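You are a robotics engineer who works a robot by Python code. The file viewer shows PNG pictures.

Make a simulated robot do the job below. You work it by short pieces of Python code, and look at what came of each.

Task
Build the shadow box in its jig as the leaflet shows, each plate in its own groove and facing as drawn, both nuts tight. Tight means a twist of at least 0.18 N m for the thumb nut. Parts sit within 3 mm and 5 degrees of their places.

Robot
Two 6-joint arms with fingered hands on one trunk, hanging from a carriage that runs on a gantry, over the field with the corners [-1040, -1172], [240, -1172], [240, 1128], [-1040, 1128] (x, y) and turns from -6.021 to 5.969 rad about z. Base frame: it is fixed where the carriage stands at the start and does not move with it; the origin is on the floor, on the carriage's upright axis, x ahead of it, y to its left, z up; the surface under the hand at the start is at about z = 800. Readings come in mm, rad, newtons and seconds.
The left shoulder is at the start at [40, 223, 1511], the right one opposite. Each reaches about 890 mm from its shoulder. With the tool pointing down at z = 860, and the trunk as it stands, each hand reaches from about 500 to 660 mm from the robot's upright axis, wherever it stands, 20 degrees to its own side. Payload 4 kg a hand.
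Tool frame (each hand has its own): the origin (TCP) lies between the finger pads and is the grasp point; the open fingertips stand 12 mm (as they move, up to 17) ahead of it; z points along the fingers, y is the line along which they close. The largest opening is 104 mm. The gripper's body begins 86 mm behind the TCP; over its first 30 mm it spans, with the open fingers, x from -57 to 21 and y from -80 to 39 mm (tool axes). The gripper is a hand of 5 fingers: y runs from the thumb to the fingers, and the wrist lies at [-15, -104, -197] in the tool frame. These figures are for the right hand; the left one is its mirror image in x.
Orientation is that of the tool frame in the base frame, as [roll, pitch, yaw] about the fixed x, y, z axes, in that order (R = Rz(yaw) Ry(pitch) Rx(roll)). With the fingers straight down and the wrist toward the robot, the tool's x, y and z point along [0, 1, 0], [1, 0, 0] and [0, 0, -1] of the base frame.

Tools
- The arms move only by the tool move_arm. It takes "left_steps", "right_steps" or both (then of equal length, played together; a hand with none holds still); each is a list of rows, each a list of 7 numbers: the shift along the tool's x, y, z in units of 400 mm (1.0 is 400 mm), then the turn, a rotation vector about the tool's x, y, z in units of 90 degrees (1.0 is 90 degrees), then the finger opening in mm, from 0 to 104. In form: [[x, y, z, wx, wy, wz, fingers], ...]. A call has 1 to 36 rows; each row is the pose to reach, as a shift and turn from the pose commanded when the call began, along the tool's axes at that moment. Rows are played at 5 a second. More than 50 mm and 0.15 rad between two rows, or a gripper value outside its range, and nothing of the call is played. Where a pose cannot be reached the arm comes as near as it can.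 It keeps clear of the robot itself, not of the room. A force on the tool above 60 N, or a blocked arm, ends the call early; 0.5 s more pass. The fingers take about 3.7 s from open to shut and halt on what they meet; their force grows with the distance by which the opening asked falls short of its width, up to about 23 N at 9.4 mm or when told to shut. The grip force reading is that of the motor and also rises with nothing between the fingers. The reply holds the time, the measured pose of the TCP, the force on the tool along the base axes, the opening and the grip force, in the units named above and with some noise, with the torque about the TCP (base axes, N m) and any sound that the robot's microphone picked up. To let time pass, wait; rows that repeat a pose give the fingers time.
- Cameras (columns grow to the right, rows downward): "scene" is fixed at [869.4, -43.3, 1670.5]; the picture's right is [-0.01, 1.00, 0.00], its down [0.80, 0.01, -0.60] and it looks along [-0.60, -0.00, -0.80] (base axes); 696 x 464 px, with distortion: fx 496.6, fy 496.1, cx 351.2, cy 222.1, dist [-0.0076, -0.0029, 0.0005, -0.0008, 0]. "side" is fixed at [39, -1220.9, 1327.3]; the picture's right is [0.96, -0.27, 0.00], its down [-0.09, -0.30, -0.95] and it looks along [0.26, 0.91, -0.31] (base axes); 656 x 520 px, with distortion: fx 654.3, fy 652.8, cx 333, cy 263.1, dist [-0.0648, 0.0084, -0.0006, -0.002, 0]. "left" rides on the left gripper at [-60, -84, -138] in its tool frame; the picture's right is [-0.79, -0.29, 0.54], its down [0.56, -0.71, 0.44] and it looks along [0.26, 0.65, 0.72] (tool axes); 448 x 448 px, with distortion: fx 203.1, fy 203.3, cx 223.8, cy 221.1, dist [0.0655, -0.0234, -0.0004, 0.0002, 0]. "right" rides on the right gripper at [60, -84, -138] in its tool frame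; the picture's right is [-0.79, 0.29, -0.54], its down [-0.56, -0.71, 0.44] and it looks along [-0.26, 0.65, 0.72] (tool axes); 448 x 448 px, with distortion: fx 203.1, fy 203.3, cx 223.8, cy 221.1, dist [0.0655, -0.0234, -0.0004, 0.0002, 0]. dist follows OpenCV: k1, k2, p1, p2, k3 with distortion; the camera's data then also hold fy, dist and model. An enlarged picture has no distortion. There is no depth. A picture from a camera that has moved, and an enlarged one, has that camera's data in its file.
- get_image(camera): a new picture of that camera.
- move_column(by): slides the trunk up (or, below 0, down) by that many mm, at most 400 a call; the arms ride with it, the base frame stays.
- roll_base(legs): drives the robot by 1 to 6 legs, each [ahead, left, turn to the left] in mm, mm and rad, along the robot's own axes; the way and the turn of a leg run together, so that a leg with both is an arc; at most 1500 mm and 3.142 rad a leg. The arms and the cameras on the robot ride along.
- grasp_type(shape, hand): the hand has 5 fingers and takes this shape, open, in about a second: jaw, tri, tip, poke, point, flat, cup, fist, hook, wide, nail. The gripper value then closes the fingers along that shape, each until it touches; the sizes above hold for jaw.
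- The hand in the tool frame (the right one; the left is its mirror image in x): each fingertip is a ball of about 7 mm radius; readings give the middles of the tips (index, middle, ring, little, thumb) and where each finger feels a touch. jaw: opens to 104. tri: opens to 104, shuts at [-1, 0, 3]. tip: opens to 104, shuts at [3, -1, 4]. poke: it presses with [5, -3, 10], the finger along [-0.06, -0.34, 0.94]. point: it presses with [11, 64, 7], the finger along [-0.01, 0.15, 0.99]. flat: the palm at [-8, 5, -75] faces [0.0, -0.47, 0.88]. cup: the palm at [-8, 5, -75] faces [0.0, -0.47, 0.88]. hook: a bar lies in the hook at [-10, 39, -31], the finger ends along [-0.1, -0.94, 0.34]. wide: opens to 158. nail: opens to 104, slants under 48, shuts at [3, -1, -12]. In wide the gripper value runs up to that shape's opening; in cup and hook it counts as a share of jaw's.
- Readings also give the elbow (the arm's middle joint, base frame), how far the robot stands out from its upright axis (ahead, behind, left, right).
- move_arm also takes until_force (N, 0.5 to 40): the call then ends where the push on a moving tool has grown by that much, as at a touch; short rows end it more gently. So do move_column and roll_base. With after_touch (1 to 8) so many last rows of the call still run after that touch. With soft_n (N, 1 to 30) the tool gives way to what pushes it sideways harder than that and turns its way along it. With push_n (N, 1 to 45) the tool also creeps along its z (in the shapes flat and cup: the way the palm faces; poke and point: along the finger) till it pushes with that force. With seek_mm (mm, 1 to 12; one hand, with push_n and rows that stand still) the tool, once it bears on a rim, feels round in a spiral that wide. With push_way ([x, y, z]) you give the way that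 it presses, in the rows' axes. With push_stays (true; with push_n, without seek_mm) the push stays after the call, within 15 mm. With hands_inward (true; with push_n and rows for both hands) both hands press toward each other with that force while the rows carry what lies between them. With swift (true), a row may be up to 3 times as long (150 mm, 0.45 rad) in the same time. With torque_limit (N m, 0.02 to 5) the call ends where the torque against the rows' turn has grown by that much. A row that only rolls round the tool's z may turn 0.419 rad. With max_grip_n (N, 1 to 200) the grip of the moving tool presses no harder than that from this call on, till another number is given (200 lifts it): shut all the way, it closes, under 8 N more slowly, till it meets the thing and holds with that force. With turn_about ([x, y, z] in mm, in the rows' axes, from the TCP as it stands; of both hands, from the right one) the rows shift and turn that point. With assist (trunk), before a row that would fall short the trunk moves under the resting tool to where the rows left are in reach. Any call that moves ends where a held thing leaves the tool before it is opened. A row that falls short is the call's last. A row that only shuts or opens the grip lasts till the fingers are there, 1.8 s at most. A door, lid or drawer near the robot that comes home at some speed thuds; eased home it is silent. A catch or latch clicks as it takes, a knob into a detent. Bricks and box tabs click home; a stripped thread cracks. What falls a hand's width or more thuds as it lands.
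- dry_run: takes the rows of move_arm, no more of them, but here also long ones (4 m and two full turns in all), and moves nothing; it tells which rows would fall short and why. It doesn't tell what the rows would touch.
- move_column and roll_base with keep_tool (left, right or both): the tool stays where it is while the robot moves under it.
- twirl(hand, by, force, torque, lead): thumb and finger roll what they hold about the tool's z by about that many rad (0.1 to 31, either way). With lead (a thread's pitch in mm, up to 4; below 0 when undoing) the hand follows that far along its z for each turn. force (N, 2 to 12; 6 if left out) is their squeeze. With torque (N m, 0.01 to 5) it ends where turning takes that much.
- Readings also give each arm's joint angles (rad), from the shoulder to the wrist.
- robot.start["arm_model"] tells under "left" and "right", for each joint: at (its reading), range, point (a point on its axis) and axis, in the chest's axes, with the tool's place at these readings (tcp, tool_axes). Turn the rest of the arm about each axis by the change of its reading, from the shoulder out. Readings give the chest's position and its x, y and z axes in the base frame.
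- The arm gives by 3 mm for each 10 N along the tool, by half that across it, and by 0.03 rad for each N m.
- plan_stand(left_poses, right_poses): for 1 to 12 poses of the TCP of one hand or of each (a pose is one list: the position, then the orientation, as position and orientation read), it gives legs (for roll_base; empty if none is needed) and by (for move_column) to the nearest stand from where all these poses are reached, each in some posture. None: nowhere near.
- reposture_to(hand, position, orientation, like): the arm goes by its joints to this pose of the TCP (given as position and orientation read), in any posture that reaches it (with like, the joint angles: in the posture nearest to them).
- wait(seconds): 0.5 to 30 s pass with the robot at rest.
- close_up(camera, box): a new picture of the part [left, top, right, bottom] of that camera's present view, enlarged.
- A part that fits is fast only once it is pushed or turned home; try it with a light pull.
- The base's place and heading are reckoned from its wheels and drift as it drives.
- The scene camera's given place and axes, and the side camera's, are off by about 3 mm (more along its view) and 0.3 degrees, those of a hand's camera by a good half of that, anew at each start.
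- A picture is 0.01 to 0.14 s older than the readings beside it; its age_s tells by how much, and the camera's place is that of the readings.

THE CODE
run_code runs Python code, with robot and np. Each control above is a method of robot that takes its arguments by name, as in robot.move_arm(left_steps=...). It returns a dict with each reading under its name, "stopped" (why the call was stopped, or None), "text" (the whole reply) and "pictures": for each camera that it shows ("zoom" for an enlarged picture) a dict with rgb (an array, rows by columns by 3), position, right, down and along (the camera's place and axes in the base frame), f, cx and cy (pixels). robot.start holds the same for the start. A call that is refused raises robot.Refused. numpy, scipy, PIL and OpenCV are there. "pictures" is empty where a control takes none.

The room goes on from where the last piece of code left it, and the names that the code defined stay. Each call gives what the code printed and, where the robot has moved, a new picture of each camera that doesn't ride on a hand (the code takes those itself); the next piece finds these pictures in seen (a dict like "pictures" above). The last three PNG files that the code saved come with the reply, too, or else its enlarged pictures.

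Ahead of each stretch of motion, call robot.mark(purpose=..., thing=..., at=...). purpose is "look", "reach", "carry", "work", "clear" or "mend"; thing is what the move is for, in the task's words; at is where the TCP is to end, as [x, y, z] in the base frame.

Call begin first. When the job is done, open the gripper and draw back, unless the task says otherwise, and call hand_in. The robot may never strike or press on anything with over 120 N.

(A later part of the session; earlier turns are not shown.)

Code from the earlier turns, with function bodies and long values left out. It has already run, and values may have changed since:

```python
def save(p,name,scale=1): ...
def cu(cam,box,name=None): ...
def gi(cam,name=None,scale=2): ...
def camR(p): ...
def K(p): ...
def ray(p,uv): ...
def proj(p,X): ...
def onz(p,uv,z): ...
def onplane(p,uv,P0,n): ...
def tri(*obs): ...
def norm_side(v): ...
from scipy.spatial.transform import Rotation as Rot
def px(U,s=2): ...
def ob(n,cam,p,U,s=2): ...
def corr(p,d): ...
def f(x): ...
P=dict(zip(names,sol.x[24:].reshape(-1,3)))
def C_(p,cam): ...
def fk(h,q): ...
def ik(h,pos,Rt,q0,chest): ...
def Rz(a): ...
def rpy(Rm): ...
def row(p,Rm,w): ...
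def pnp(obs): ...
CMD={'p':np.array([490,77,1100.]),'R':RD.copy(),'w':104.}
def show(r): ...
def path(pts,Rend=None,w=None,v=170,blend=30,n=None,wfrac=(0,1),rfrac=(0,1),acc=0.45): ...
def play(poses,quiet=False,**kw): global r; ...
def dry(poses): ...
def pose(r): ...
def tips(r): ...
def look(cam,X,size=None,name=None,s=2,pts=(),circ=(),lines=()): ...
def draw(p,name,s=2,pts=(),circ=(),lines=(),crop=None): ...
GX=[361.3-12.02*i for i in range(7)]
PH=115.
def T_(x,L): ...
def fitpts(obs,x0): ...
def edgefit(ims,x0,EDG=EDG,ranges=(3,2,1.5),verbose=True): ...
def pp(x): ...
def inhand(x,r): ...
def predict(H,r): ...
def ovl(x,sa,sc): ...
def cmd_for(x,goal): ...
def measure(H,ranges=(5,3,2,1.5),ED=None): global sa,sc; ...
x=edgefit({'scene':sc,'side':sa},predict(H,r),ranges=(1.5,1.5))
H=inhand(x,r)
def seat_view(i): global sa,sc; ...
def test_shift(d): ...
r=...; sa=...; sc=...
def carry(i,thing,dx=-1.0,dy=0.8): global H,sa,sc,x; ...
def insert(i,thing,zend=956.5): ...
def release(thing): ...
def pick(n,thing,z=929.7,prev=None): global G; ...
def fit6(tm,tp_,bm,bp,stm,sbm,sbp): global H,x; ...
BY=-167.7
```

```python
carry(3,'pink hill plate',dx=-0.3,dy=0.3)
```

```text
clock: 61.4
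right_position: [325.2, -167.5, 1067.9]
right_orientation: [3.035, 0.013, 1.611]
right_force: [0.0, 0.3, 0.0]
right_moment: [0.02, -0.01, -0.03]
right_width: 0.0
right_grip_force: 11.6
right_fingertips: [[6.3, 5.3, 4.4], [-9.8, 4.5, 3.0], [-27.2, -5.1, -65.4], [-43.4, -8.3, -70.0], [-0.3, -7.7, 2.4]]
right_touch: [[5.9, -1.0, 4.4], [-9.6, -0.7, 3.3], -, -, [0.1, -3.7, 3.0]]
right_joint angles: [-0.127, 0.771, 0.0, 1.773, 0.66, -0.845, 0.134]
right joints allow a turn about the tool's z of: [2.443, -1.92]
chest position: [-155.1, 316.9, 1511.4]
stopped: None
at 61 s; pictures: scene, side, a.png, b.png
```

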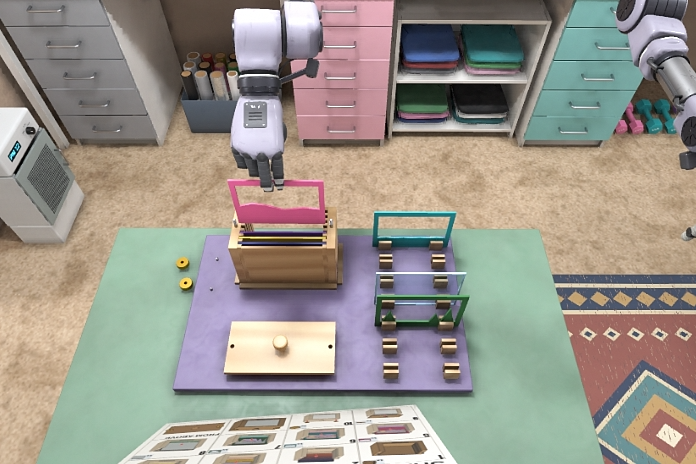

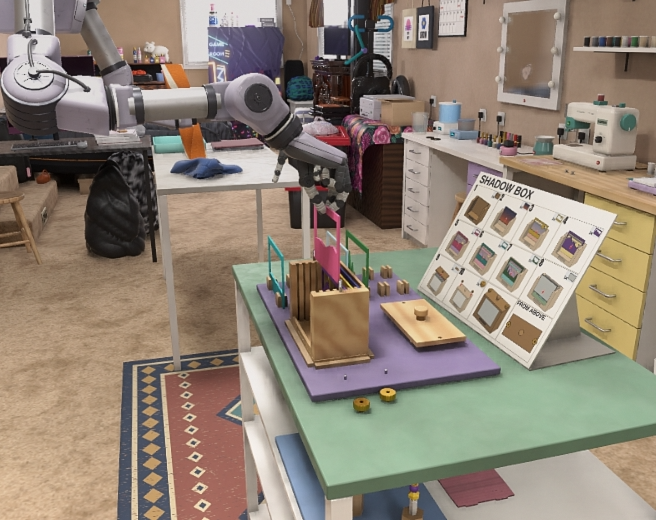

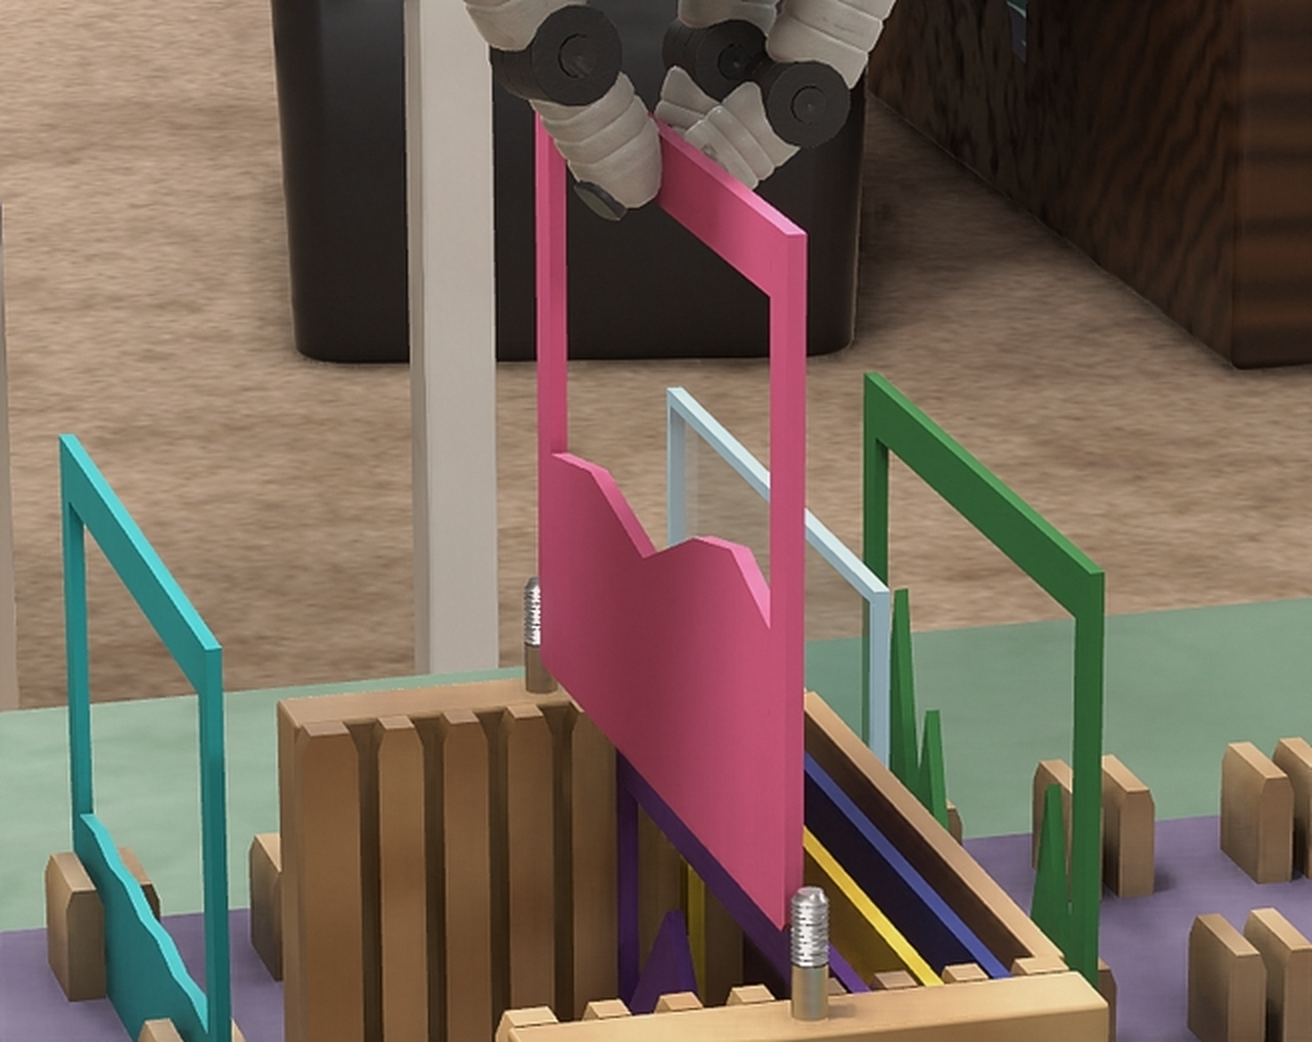

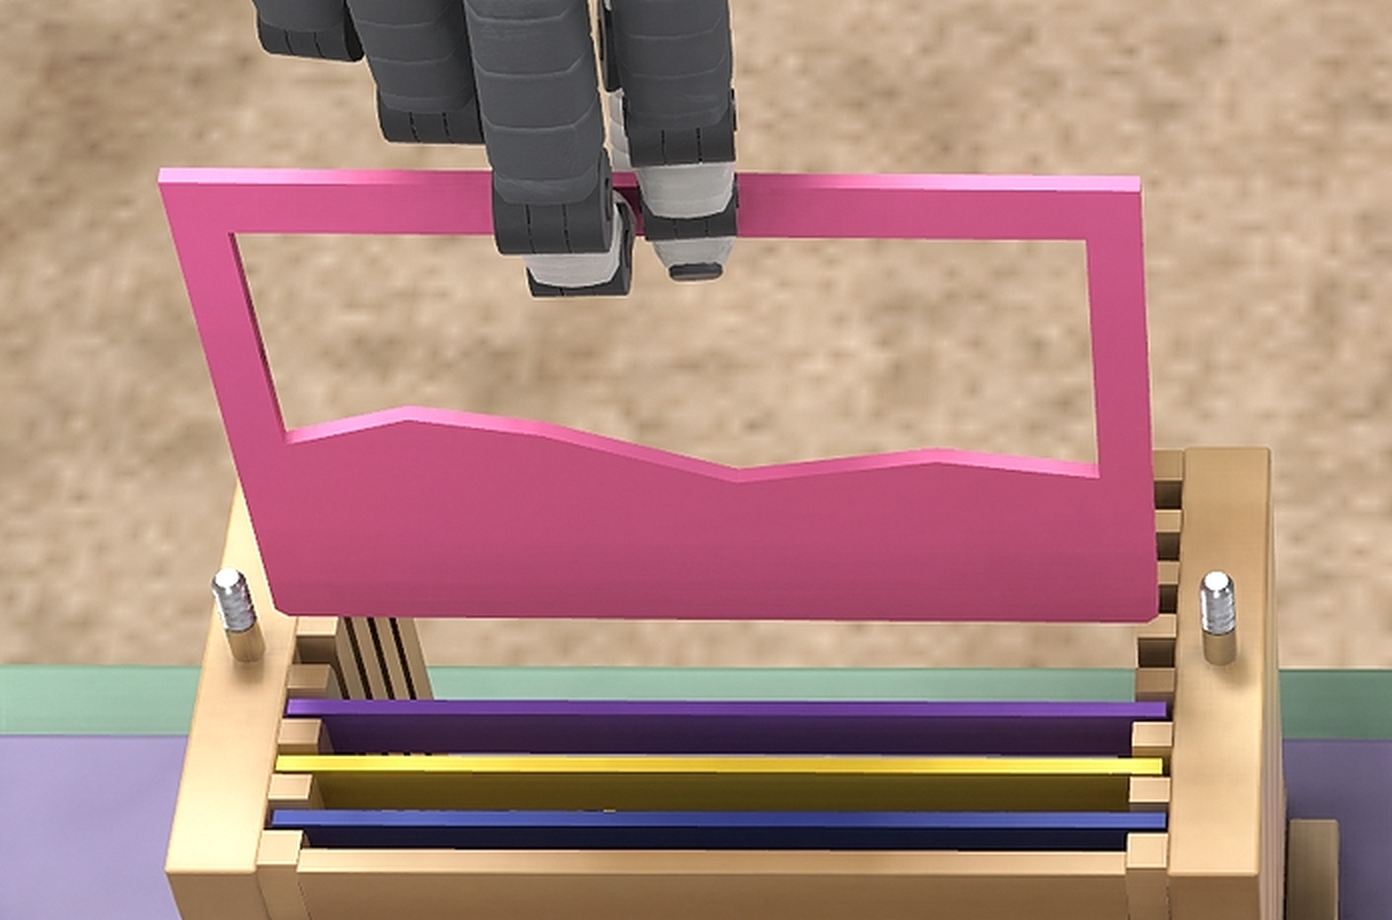

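```python
if fit6((159,168),(1141,176),(287,616),(1147,623),(807,234),(803,920),(541,660)):
    insert(3,'pink hill plate')
```

```text
rms px 1.0745758365845532
plate bottom [ 324.43 -170.09  953.09] deg [-1.15  0.24  0.54] corners [ 325.17 -248.07  954.65  323.69  -92.11  951.52]
edges [('10/10', 1.01), ('20/20', 0.5), ('50/50', 0.0), ('37/37', -0.0), ('37/37', -0.25), ('37/38', -0.48), ('30/30', -0.24), ('45/48', 0.26), ('12/12', 0.02)] rms 0.43
plate bottom [ 324.49 -169.62  953.63] deg [-0.88  0.35  0.37] corners [ 325.   -247.61  954.82  323.98  -91.63  952.44]
clock: 63.2
right_position: [325.7, -168.1, 1051.9]
right_orientation: [3.028, 0.002, 1.601]
right_force: [0.1, 0.0, -0.3]
right_moment: [0.01, 0.01, 0.01]
right_width: 0.0
right_grip_force: 11.9
right_fingertips: [[6.3, 5.3, 4.4], [-10.6, 5.5, 4.3], [-27.4, -3.9, -65.6], [-42.9, -6.4, -69.9], [-1.9, -8.1, 2.3]]
right_touch: [[5.4, -0.2, 4.5], [-9.9, 0.1, 2.9], -, -, [-1.0, -3.1, 2.9]]
right_joint angles: [-0.124, 0.738, 0.0, 1.733, 0.654, -0.812, 0.108]
right joints allow a turn about the tool's z of: [2.618, -2.269]
chest position: [-155.0, 316.9, 1511.4]
stopped in row 7 (right hand): the force on the tool changed by as much as was asked; the commanded pose now lies on the row's line, as far along as the tool got
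stopped: stopped in row 7 (right hand): the force on the tool changed by as much as was asked; the commanded pose now lies on the row's line, as far along as the tool got
[325.7, -168.1, 1051.9] [0.1, 0.0, -0.3] [[5.4, -0.2, 4.5], [-9.9, 0.1, 2.9], None, None, [-1.0, -3.1, 2.9]]
at 63 s; pictures: scene, side, a.png, b.png
```

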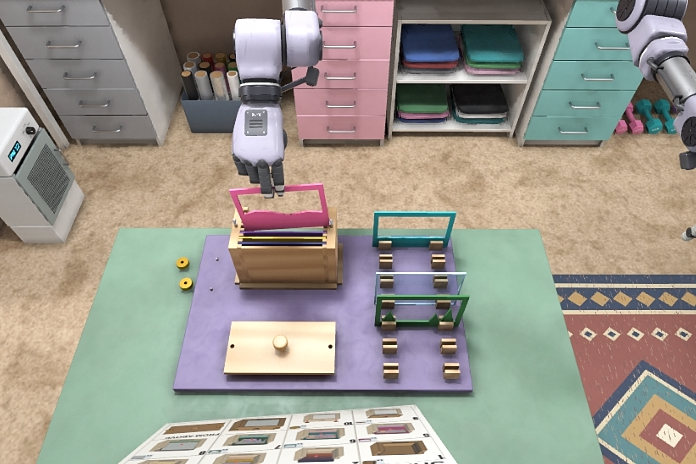

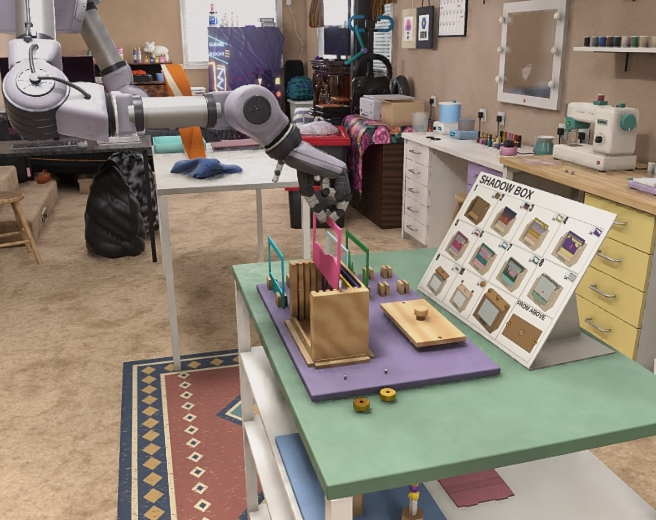

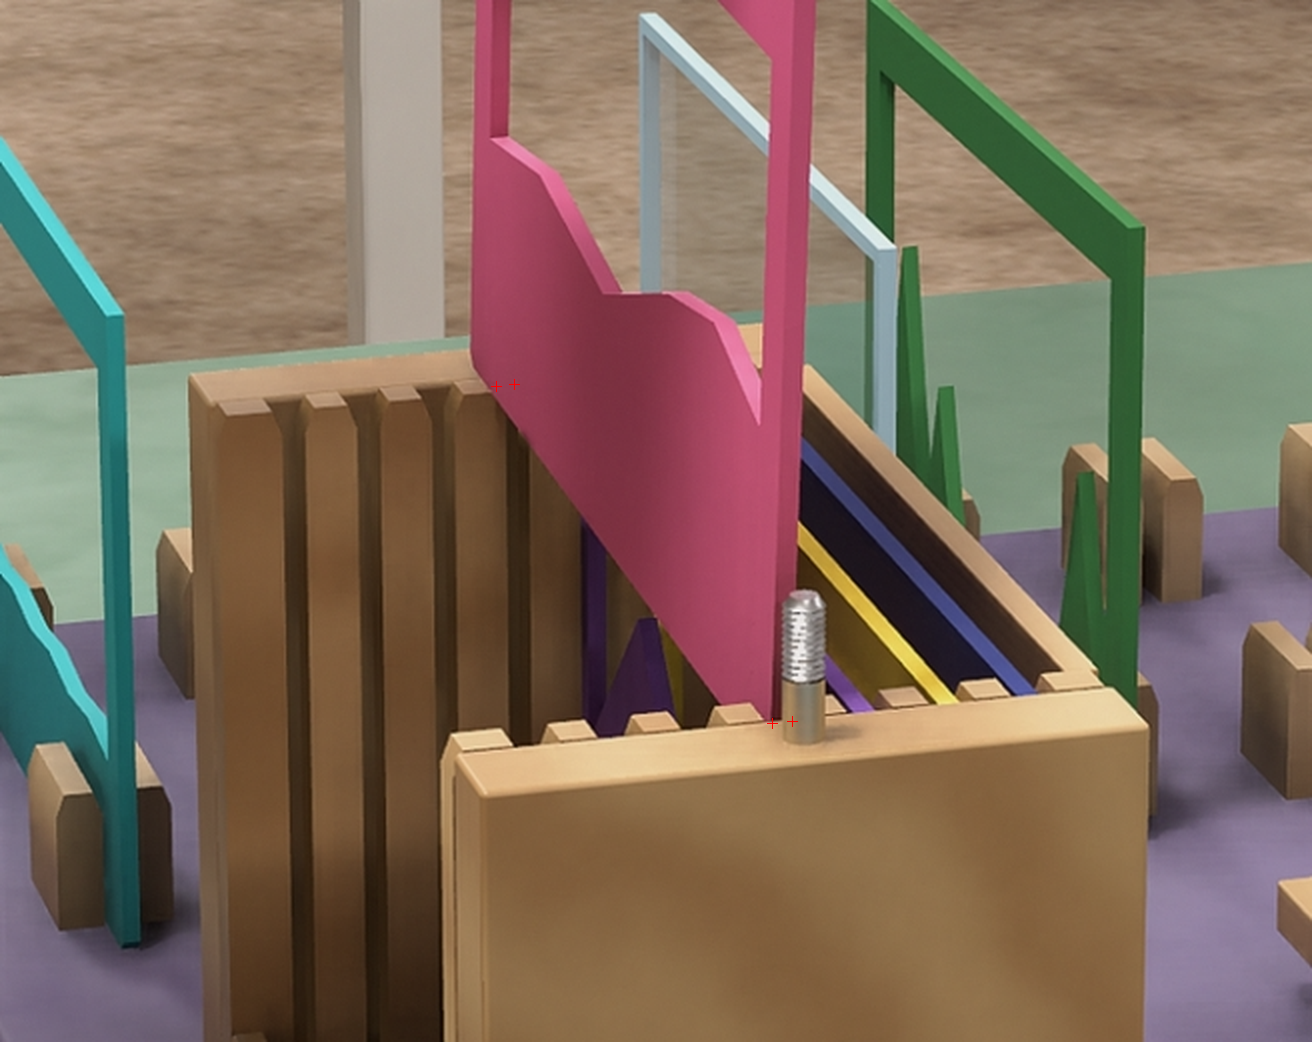

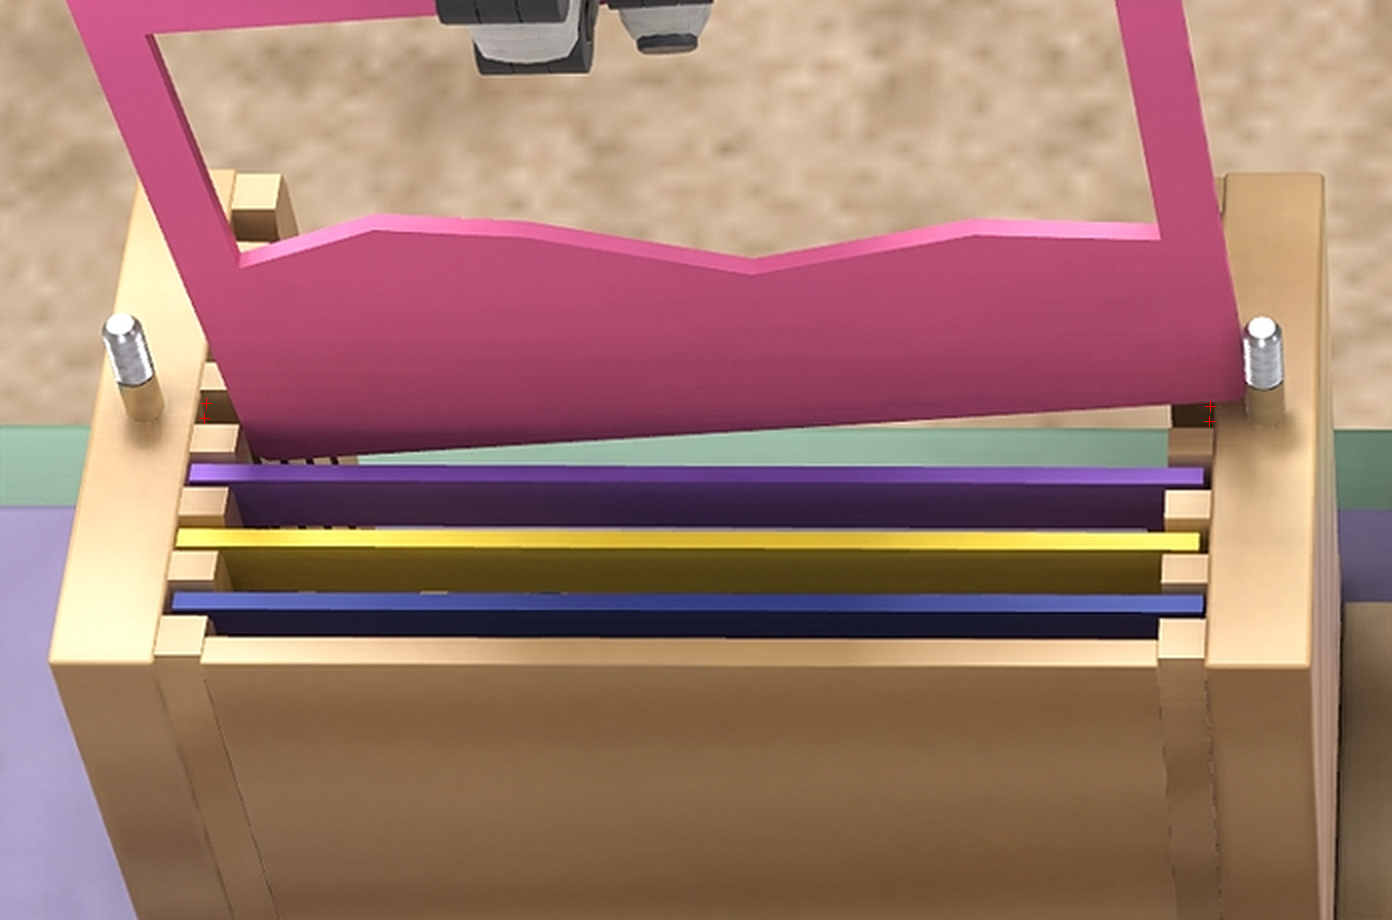

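```python
print('predicted',end=' ');pp(predict(H,r))
sa=look('side',[GX[3],-168,990],name='a.png',size=1.15)
sc=look('scene',[GX[3],-168,987],name='b.png',size=1.15,pts=[P[n] for n in P if n.startswith(('box','stud'))])
```

```text
predicted plate bottom [ 325.73 -168.94  937.61] deg [-0.23 -0.03 -0.2 ] corners [ 325.46 -246.93  937.93  326.    -90.94  937.3 ]
at 63 s; pictures: a.png, b.png
```

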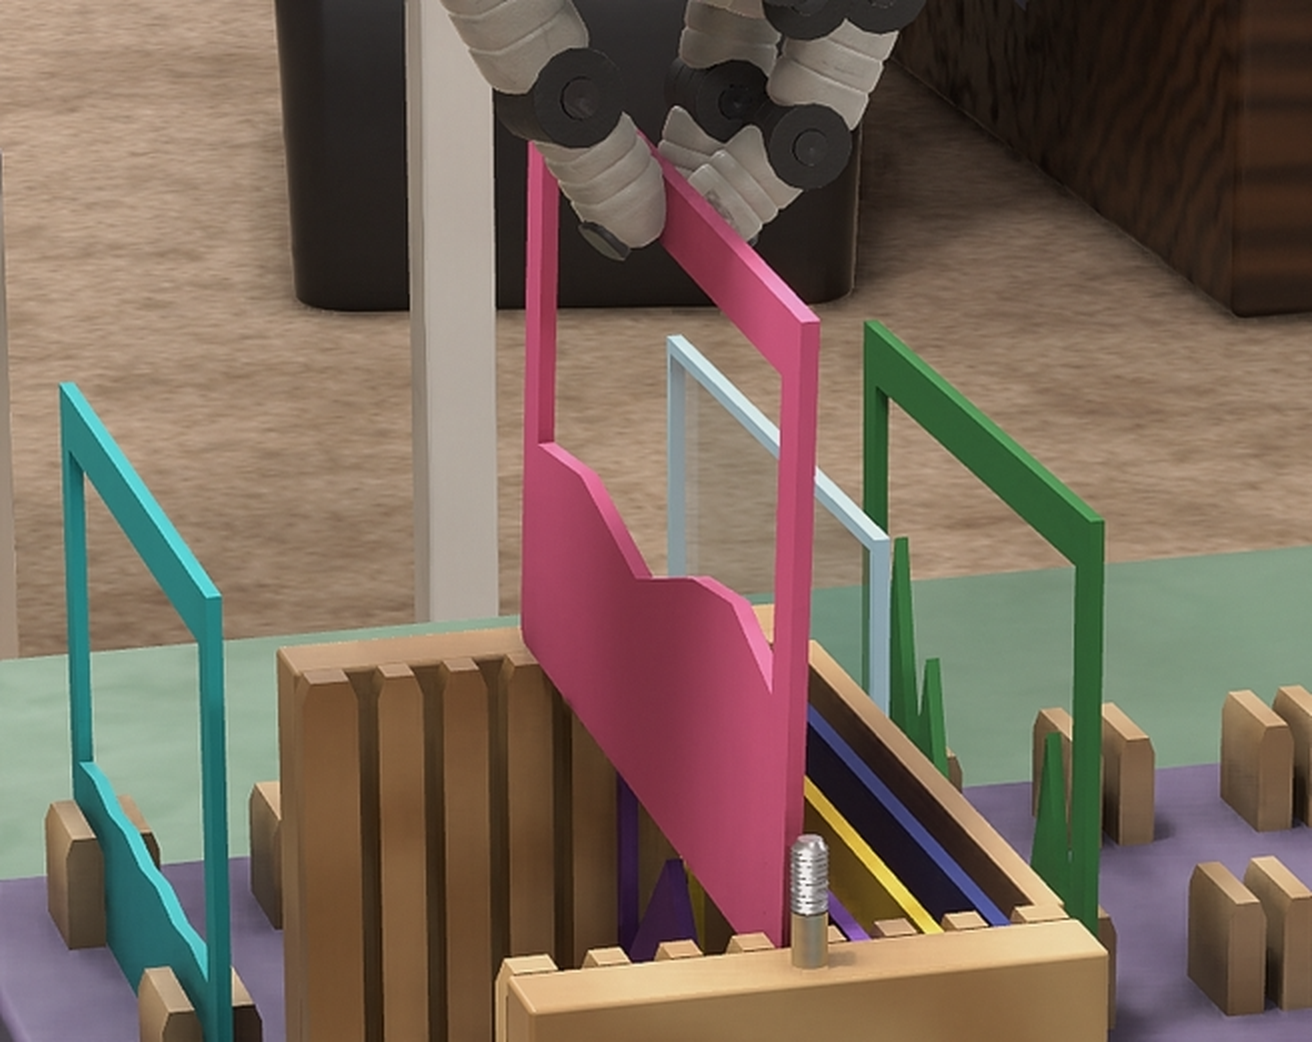

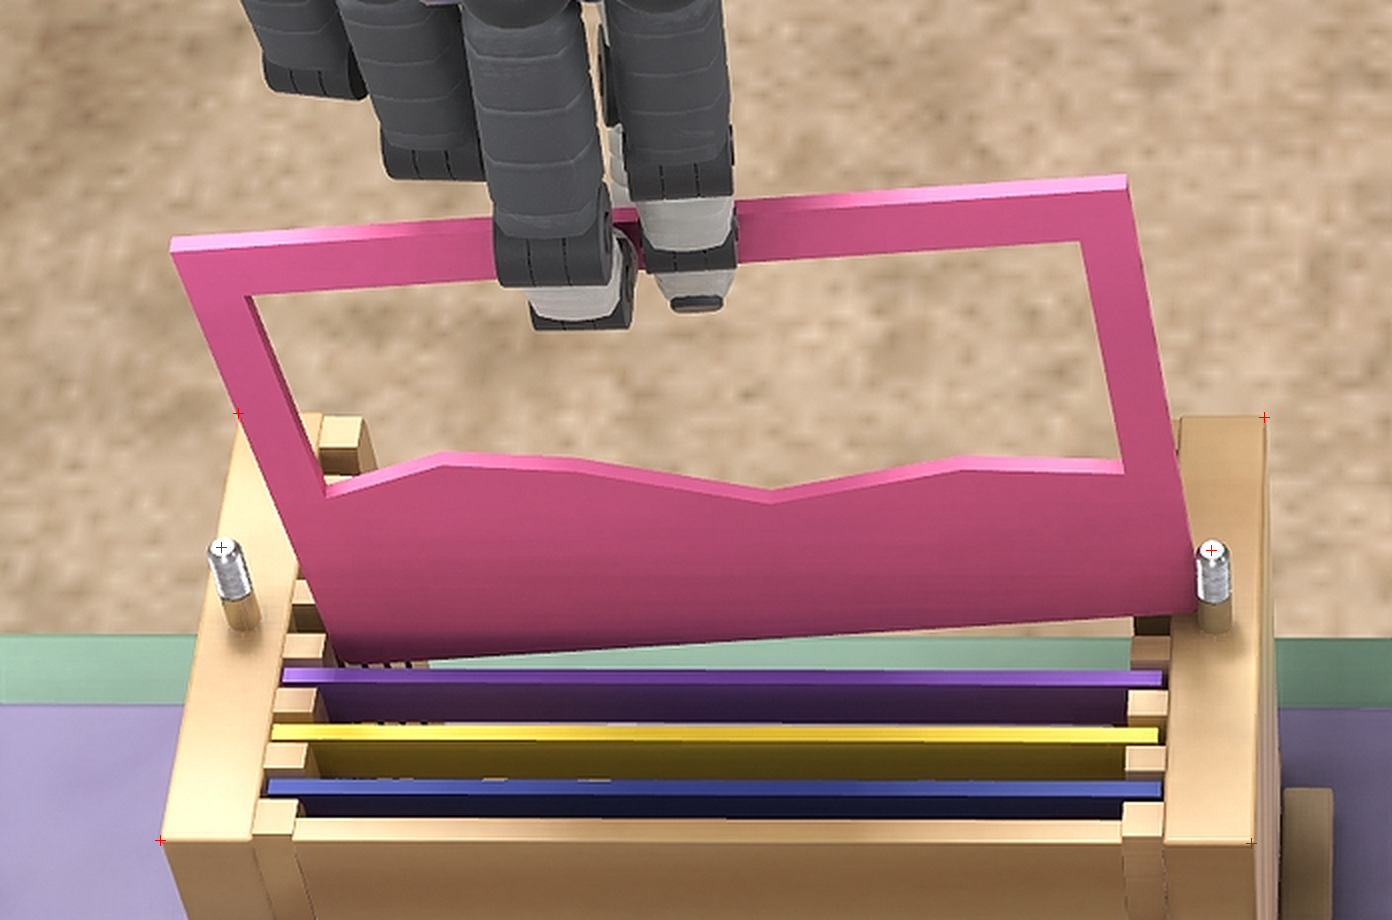

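```python
x=fitpts([(sc,(-1.5,-78,PH),(171,236)),(sc,(-1.5,78,PH),(1128,174)),(sc,(1.5,-76,0),(349,664)),(sa,(1.5,-78,PH),(820,321)),(sa,(-1.5,78,2),(522,632))],[330,-168,945,0,0,0]);pp(x)
x=edgefit({'scene':sc,'side':sa},x,ranges=(2.5,1.5,1.5));pp(x);H=inhand(x,r)
p1,R1_=cmd_for(x,[GX[3],BY,948.5])
robot.mark(purpose='mend',thing='pink hill plate',at=p1.tolist())
play(path([p1],Rend=R1_,n=5,rfrac=(0.2,1)))
print('pred',end=' ');pp(predict(H,r))
sa=look('side',[GX[3],-168,995],name='a.png',size=1.15)
sc=look('scene',[GX[3],-168,992],name='b.png',size=1.15)
```

```text
rms px 0.8315460277847129
plate bottom [ 324.64 -161.52  938.38] deg [3.97 0.26 1.61] corners [ 326.82 -239.3   932.98  322.46  -83.74  943.78]
edges [('10/10', 0.6), ('20/20', 0.49), ('50/50', -0.0), ('35/37', 0.01), ('35/37', -0.24), ('34/38', -0.5), ('30/30', -0.25), ('44/48', 0.27), ('12/12', 0.0)] rms 0.39
plate bottom [ 324.59 -161.12  938.7 ] deg [4.14 0.37 1.59] corners [ 326.74 -238.88  933.06  322.45  -83.35  944.34]
clock: 64.8
right_position: [326.3, -165.6, 1062.2]
right_orientation: [3.024, 0.074, 1.579]
right_force: [-0.5, 0.9, 0.6]
right_moment: [0.04, 0.01, 0.0]
right_width: 0.0
right_grip_force: 11.4
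right_fingertips: [[6.3, 5.3, 4.4], [-10.6, 5.5, 4.3], [-27.4, -3.9, -65.6], [-42.9, -6.4, -69.9], [-0.3, -6.9, 2.3]]
right_touch: [[6.3, 0.7, 4.7], [-9.8, -0.1, 2.8], -, -, [0.1, -3.2, 3.4]]
right_joint angles: [-0.129, 0.709, 0.0, 1.782, 0.513, -0.853, 0.166]
right joints allow a turn about the tool's z of: [2.443, -2.094]
chest position: [-155.0, 316.9, 1511.4]
stopped: None
pred plate bottom [ 325.87 -166.75  948.79] deg [0.02 0.08 0.34] corners [ 326.33 -244.75  948.76  325.41  -88.75  948.82]
at 65 s; pictures: scene, side, a.png, b.png
```

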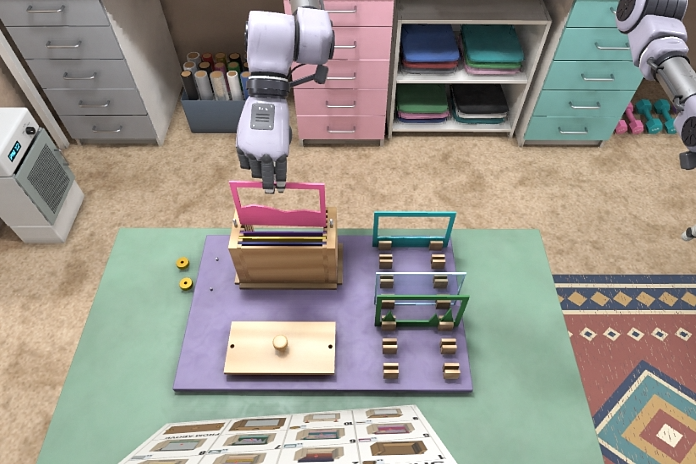

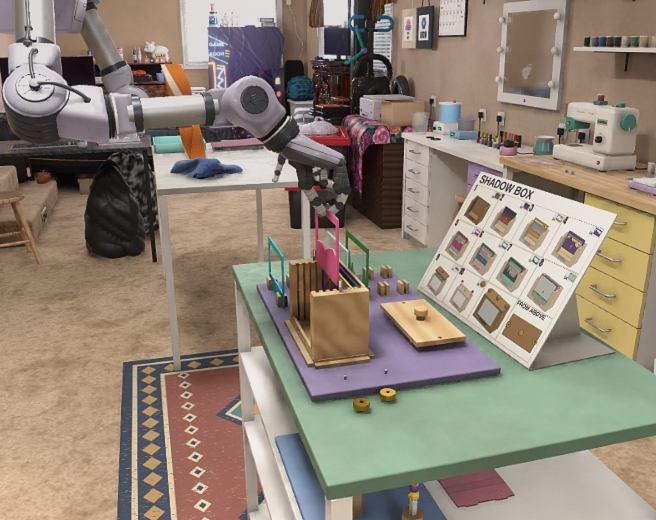

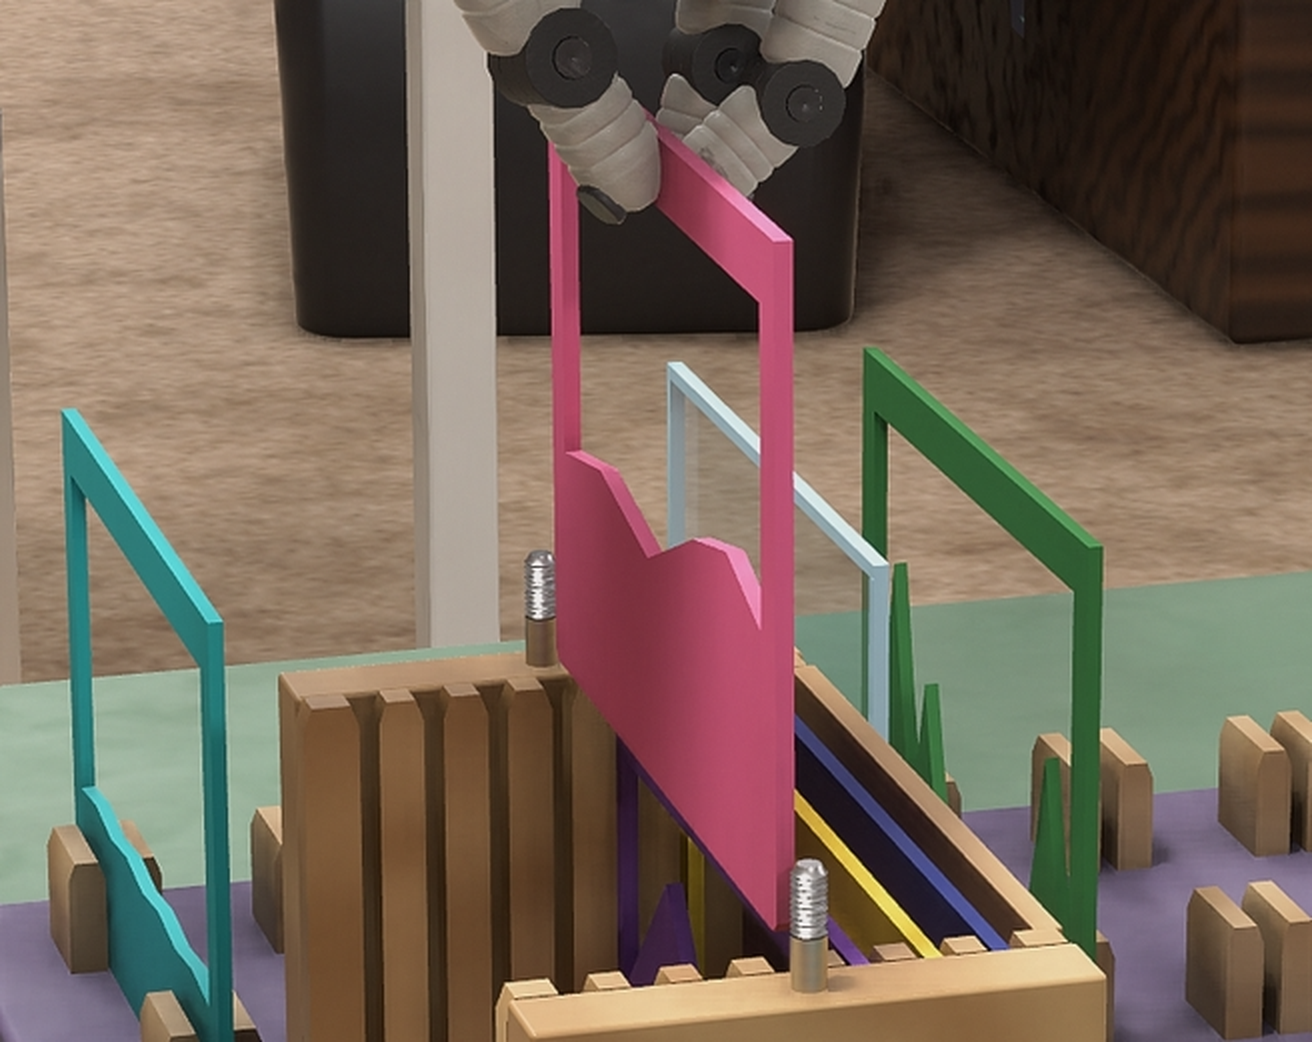

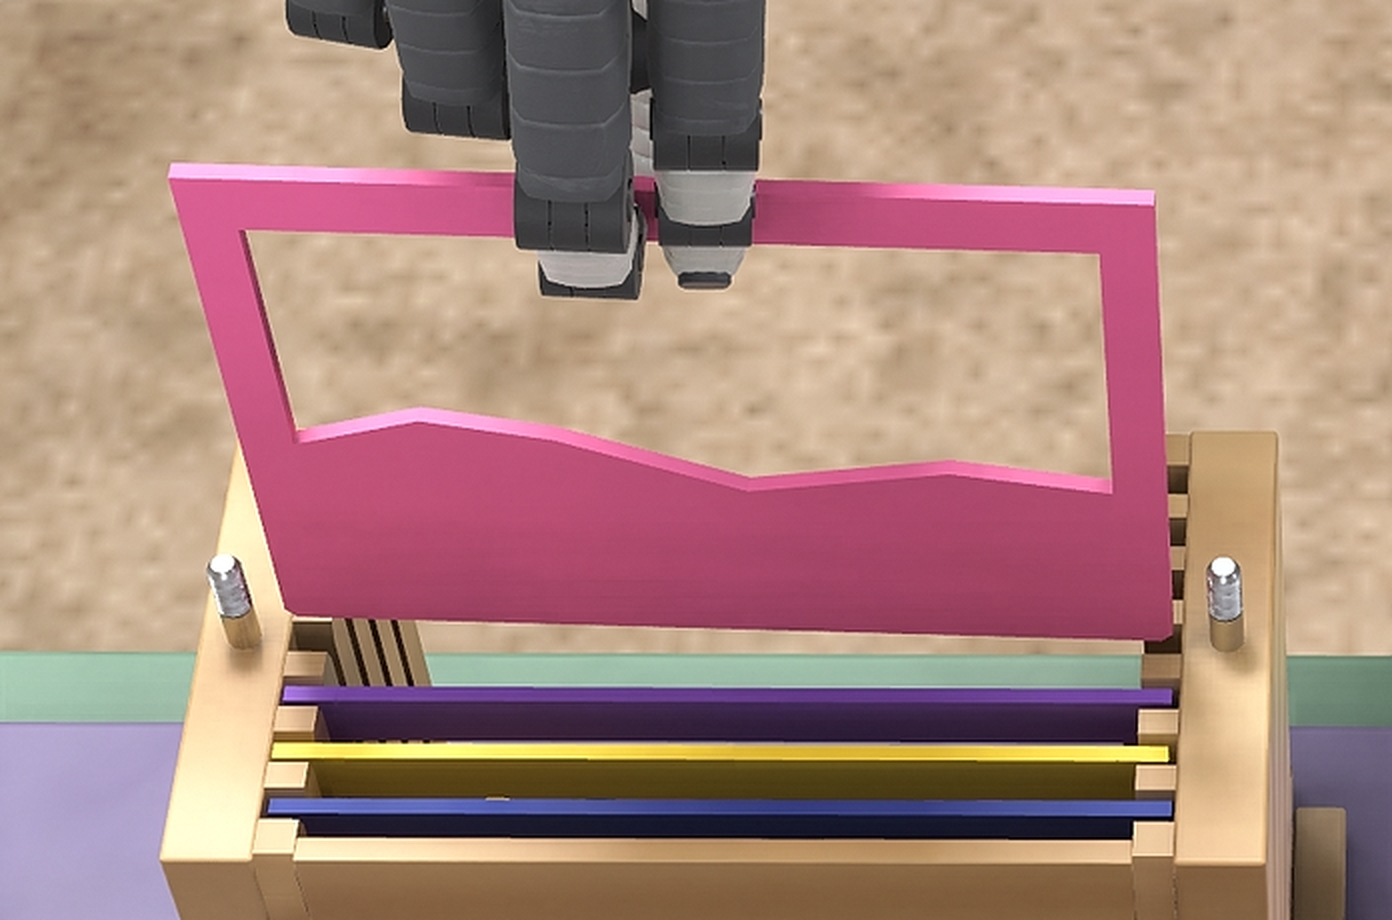

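```python
def to_mouth(i,thing,purpose='carry',z=945.3):
    global x,H
    p1,R1_=cmd_for(x,[GX[i],BY,z])
    robot.mark(purpose=purpose,thing=thing,at=p1.tolist())
    play(path([p1],Rend=R1_,n=3,acc=0.2),quiet=True);print(r['right_position'],CMD['p'],r['right_orientation'],np.round(rpy(CMD['R']),3),r['right_force'])
    x=measure(H,ranges=(4,2.5,1.5,1.5));H=inhand(x,r)
BY=-167.9
if fit6((170,163),(1155,191),(298,615),(1160,640),(793,240),(793,922),(558,656)):
    to_mouth(3,'pink hill plate','mend')
```

```text
rms px 1.0669608334539675
plate bottom [ 325.49 -168.6   947.97] deg [-1.05 -0.07 -1.11] corners [ 323.98 -246.58  949.4   327.01  -90.63  946.55]
edges [('10/10', 0.78), ('20/20', 0.28), ('50/50', 0.0), ('37/37', -0.0), ('37/37', -0.01), ('35/38', -0.49), ('30/30', -0.25), ('47/48', 0.24), ('12/12', 0.0)] rms 0.38
plate bottom [ 325.77 -168.12  948.55] deg [-0.77 -0.1  -1.16] corners [ 324.19 -246.09  949.59  327.36  -90.14  947.5 ]
[324.7, -165.8, 1059.3] [ 325.17 -167.81 1058.68] [3.023, 0.056, 1.593] [3.02 0.06 1.59] [-0.4, 0.1, -0.2]
pred plate bottom [ 324.28 -166.28  945.62] deg [ 0.27 -0.13 -0.36] corners [ 323.79 -244.27  945.25  324.77  -88.28  945.98]
edges [('10/10', 0.48), ('20/20', 0.5), ('50/50', -0.01), ('37/37', 0.0), ('37/37', -0.01), ('37/38', -0.27), ('30/30', -0.24), ('46/48', 0.25), ('12/12', -0.0)] rms 0.39
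plate bottom [ 324.43 -167.28  944.81] deg [ 0.11 -0.07 -0.42] corners [ 323.85 -245.28  944.65  325.01  -89.29  944.96]
at 66 s; pictures: scene, side, a.png, b.png
```

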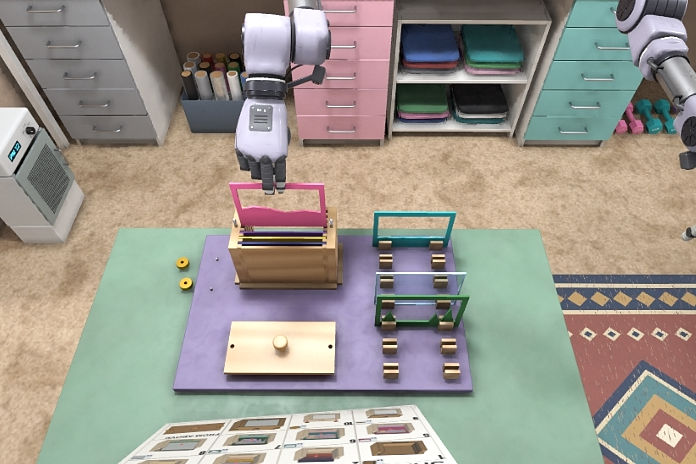

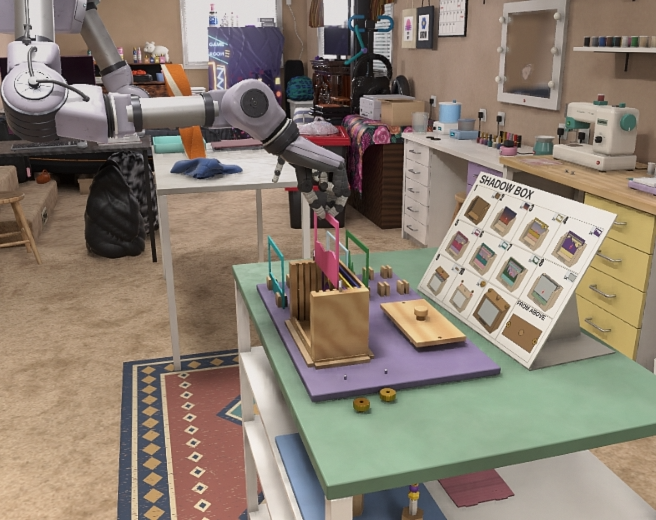

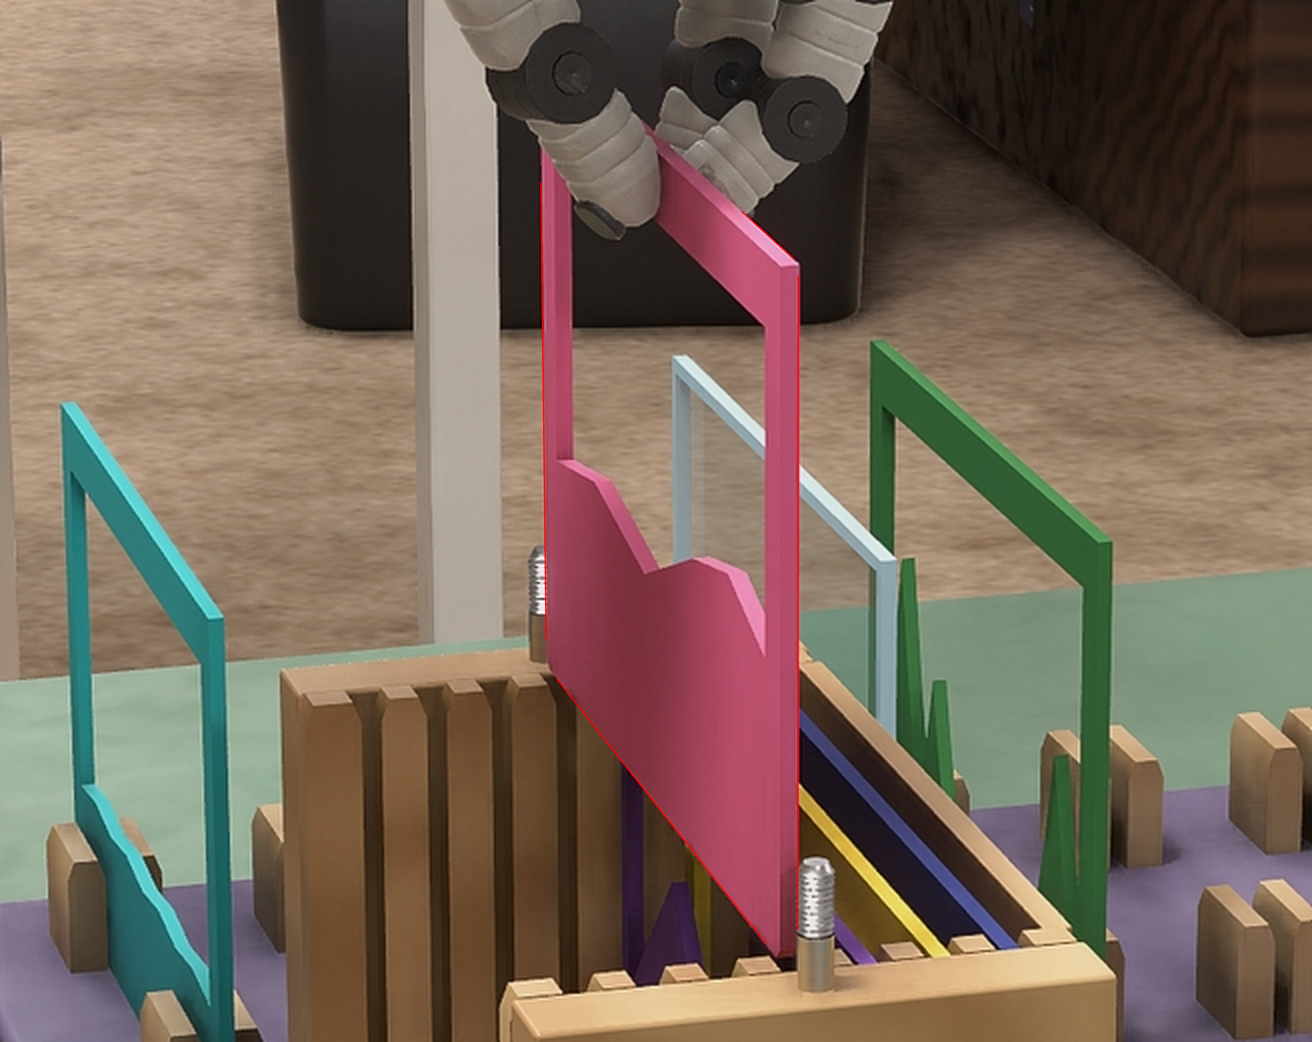

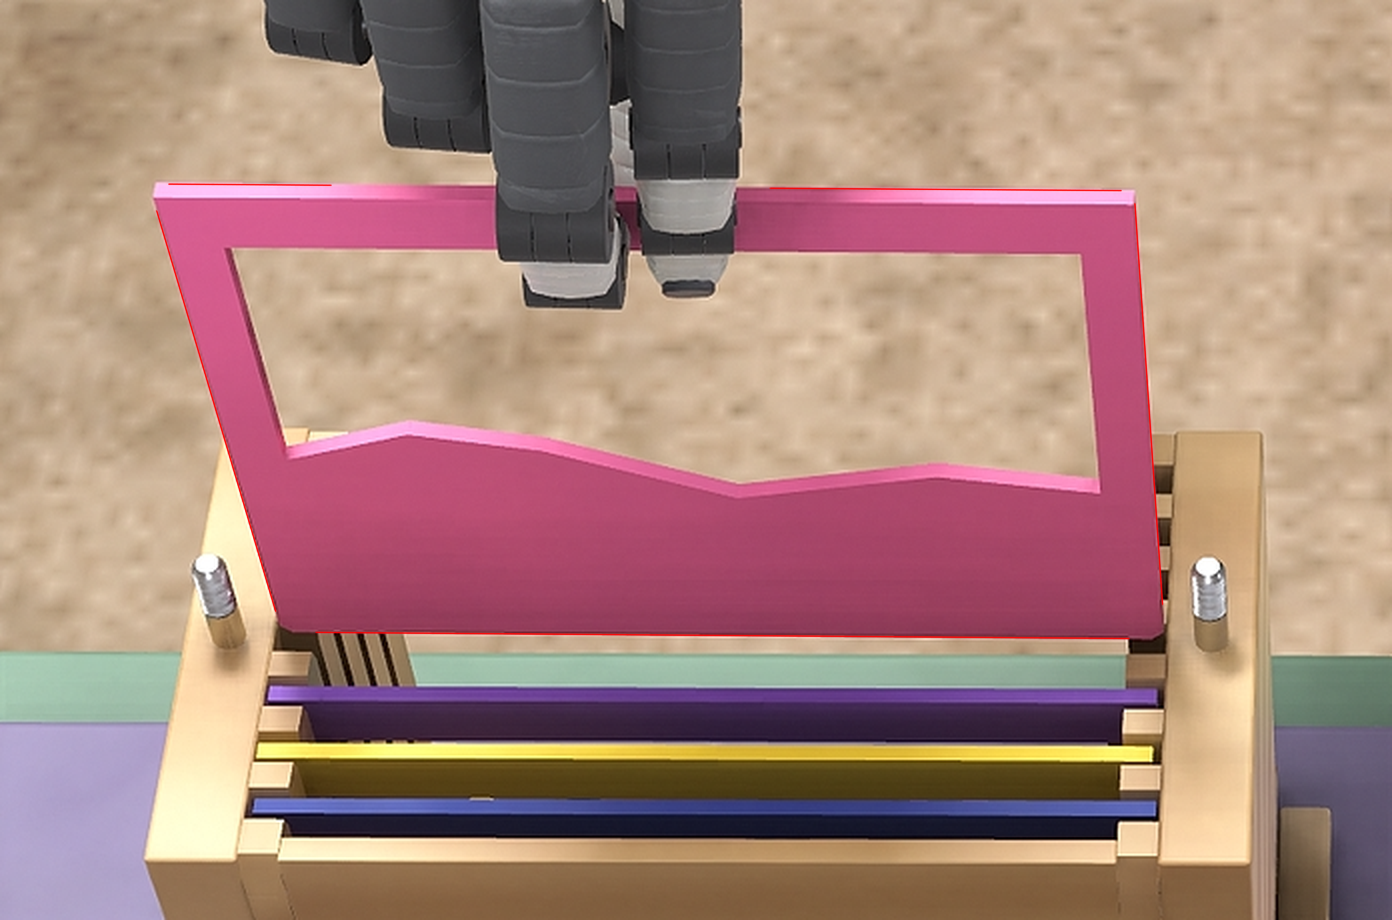

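```python
def enter(i,thing,zend=956.5):
    p1,R1_=cmd_for(x,[GX[i],BY-0.1,min(x[2],944.6)])
    robot.mark(purpose='carry',thing=thing,at=[p1[0],p1[1],zend])
    ps=[(p1+[0,0,-d],R1_,0) for d in (0,1.5,4,8,13,18)]
    play(ps,until_force=3.5,quiet=True);print(r['right_position'],r['right_force'],r.get('right_touch'))
    if not r['stopped'] and r['right_force'][2]<2:
        play(path([[p1[0],p1[1],zend]],v=70))
    seat_view(i)
enter(3,'pink hill plate')
```

```text
[326.1, -165.6, 1040.4] [-0.2, 0.2, 1.0] [[6.3, 0.0, 3.5], [-9.6, -0.1, 3.0], None, None, [-0.1, -3.1, 3.3]]
clock: 70.4
right_position: [325.3, -165.9, 954.5]
right_orientation: [3.025, 0.058, 1.601]
right_force: [-0.6, 1.2, 0.2]
right_moment: [0.01, 0.0, 0.0]
right_width: 0.0
right_grip_force: 11.9
right_fingertips: [[6.3, 5.3, 4.4], [-9.7, 5.7, 2.9], [-27.4, -3.9, -65.6], [-42.9, -6.4, -69.9], [-0.3, -6.9, 2.3]]
right_touch: [[6.1, -0.3, 3.6], [-10.3, 0.5, 3.0], -, -, [0.0, -4.0, 3.3]]
right_joint angles: [-0.045, 0.527, 0.0, 1.454, 0.567, -0.66, -0.131]
right joints allow a turn about the tool's z of: [2.967, -1.571]
chest position: [-155.1, 316.9, 1511.4]
stopped: None
at 70 s; pictures: scene, side, a.png, b.png
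```

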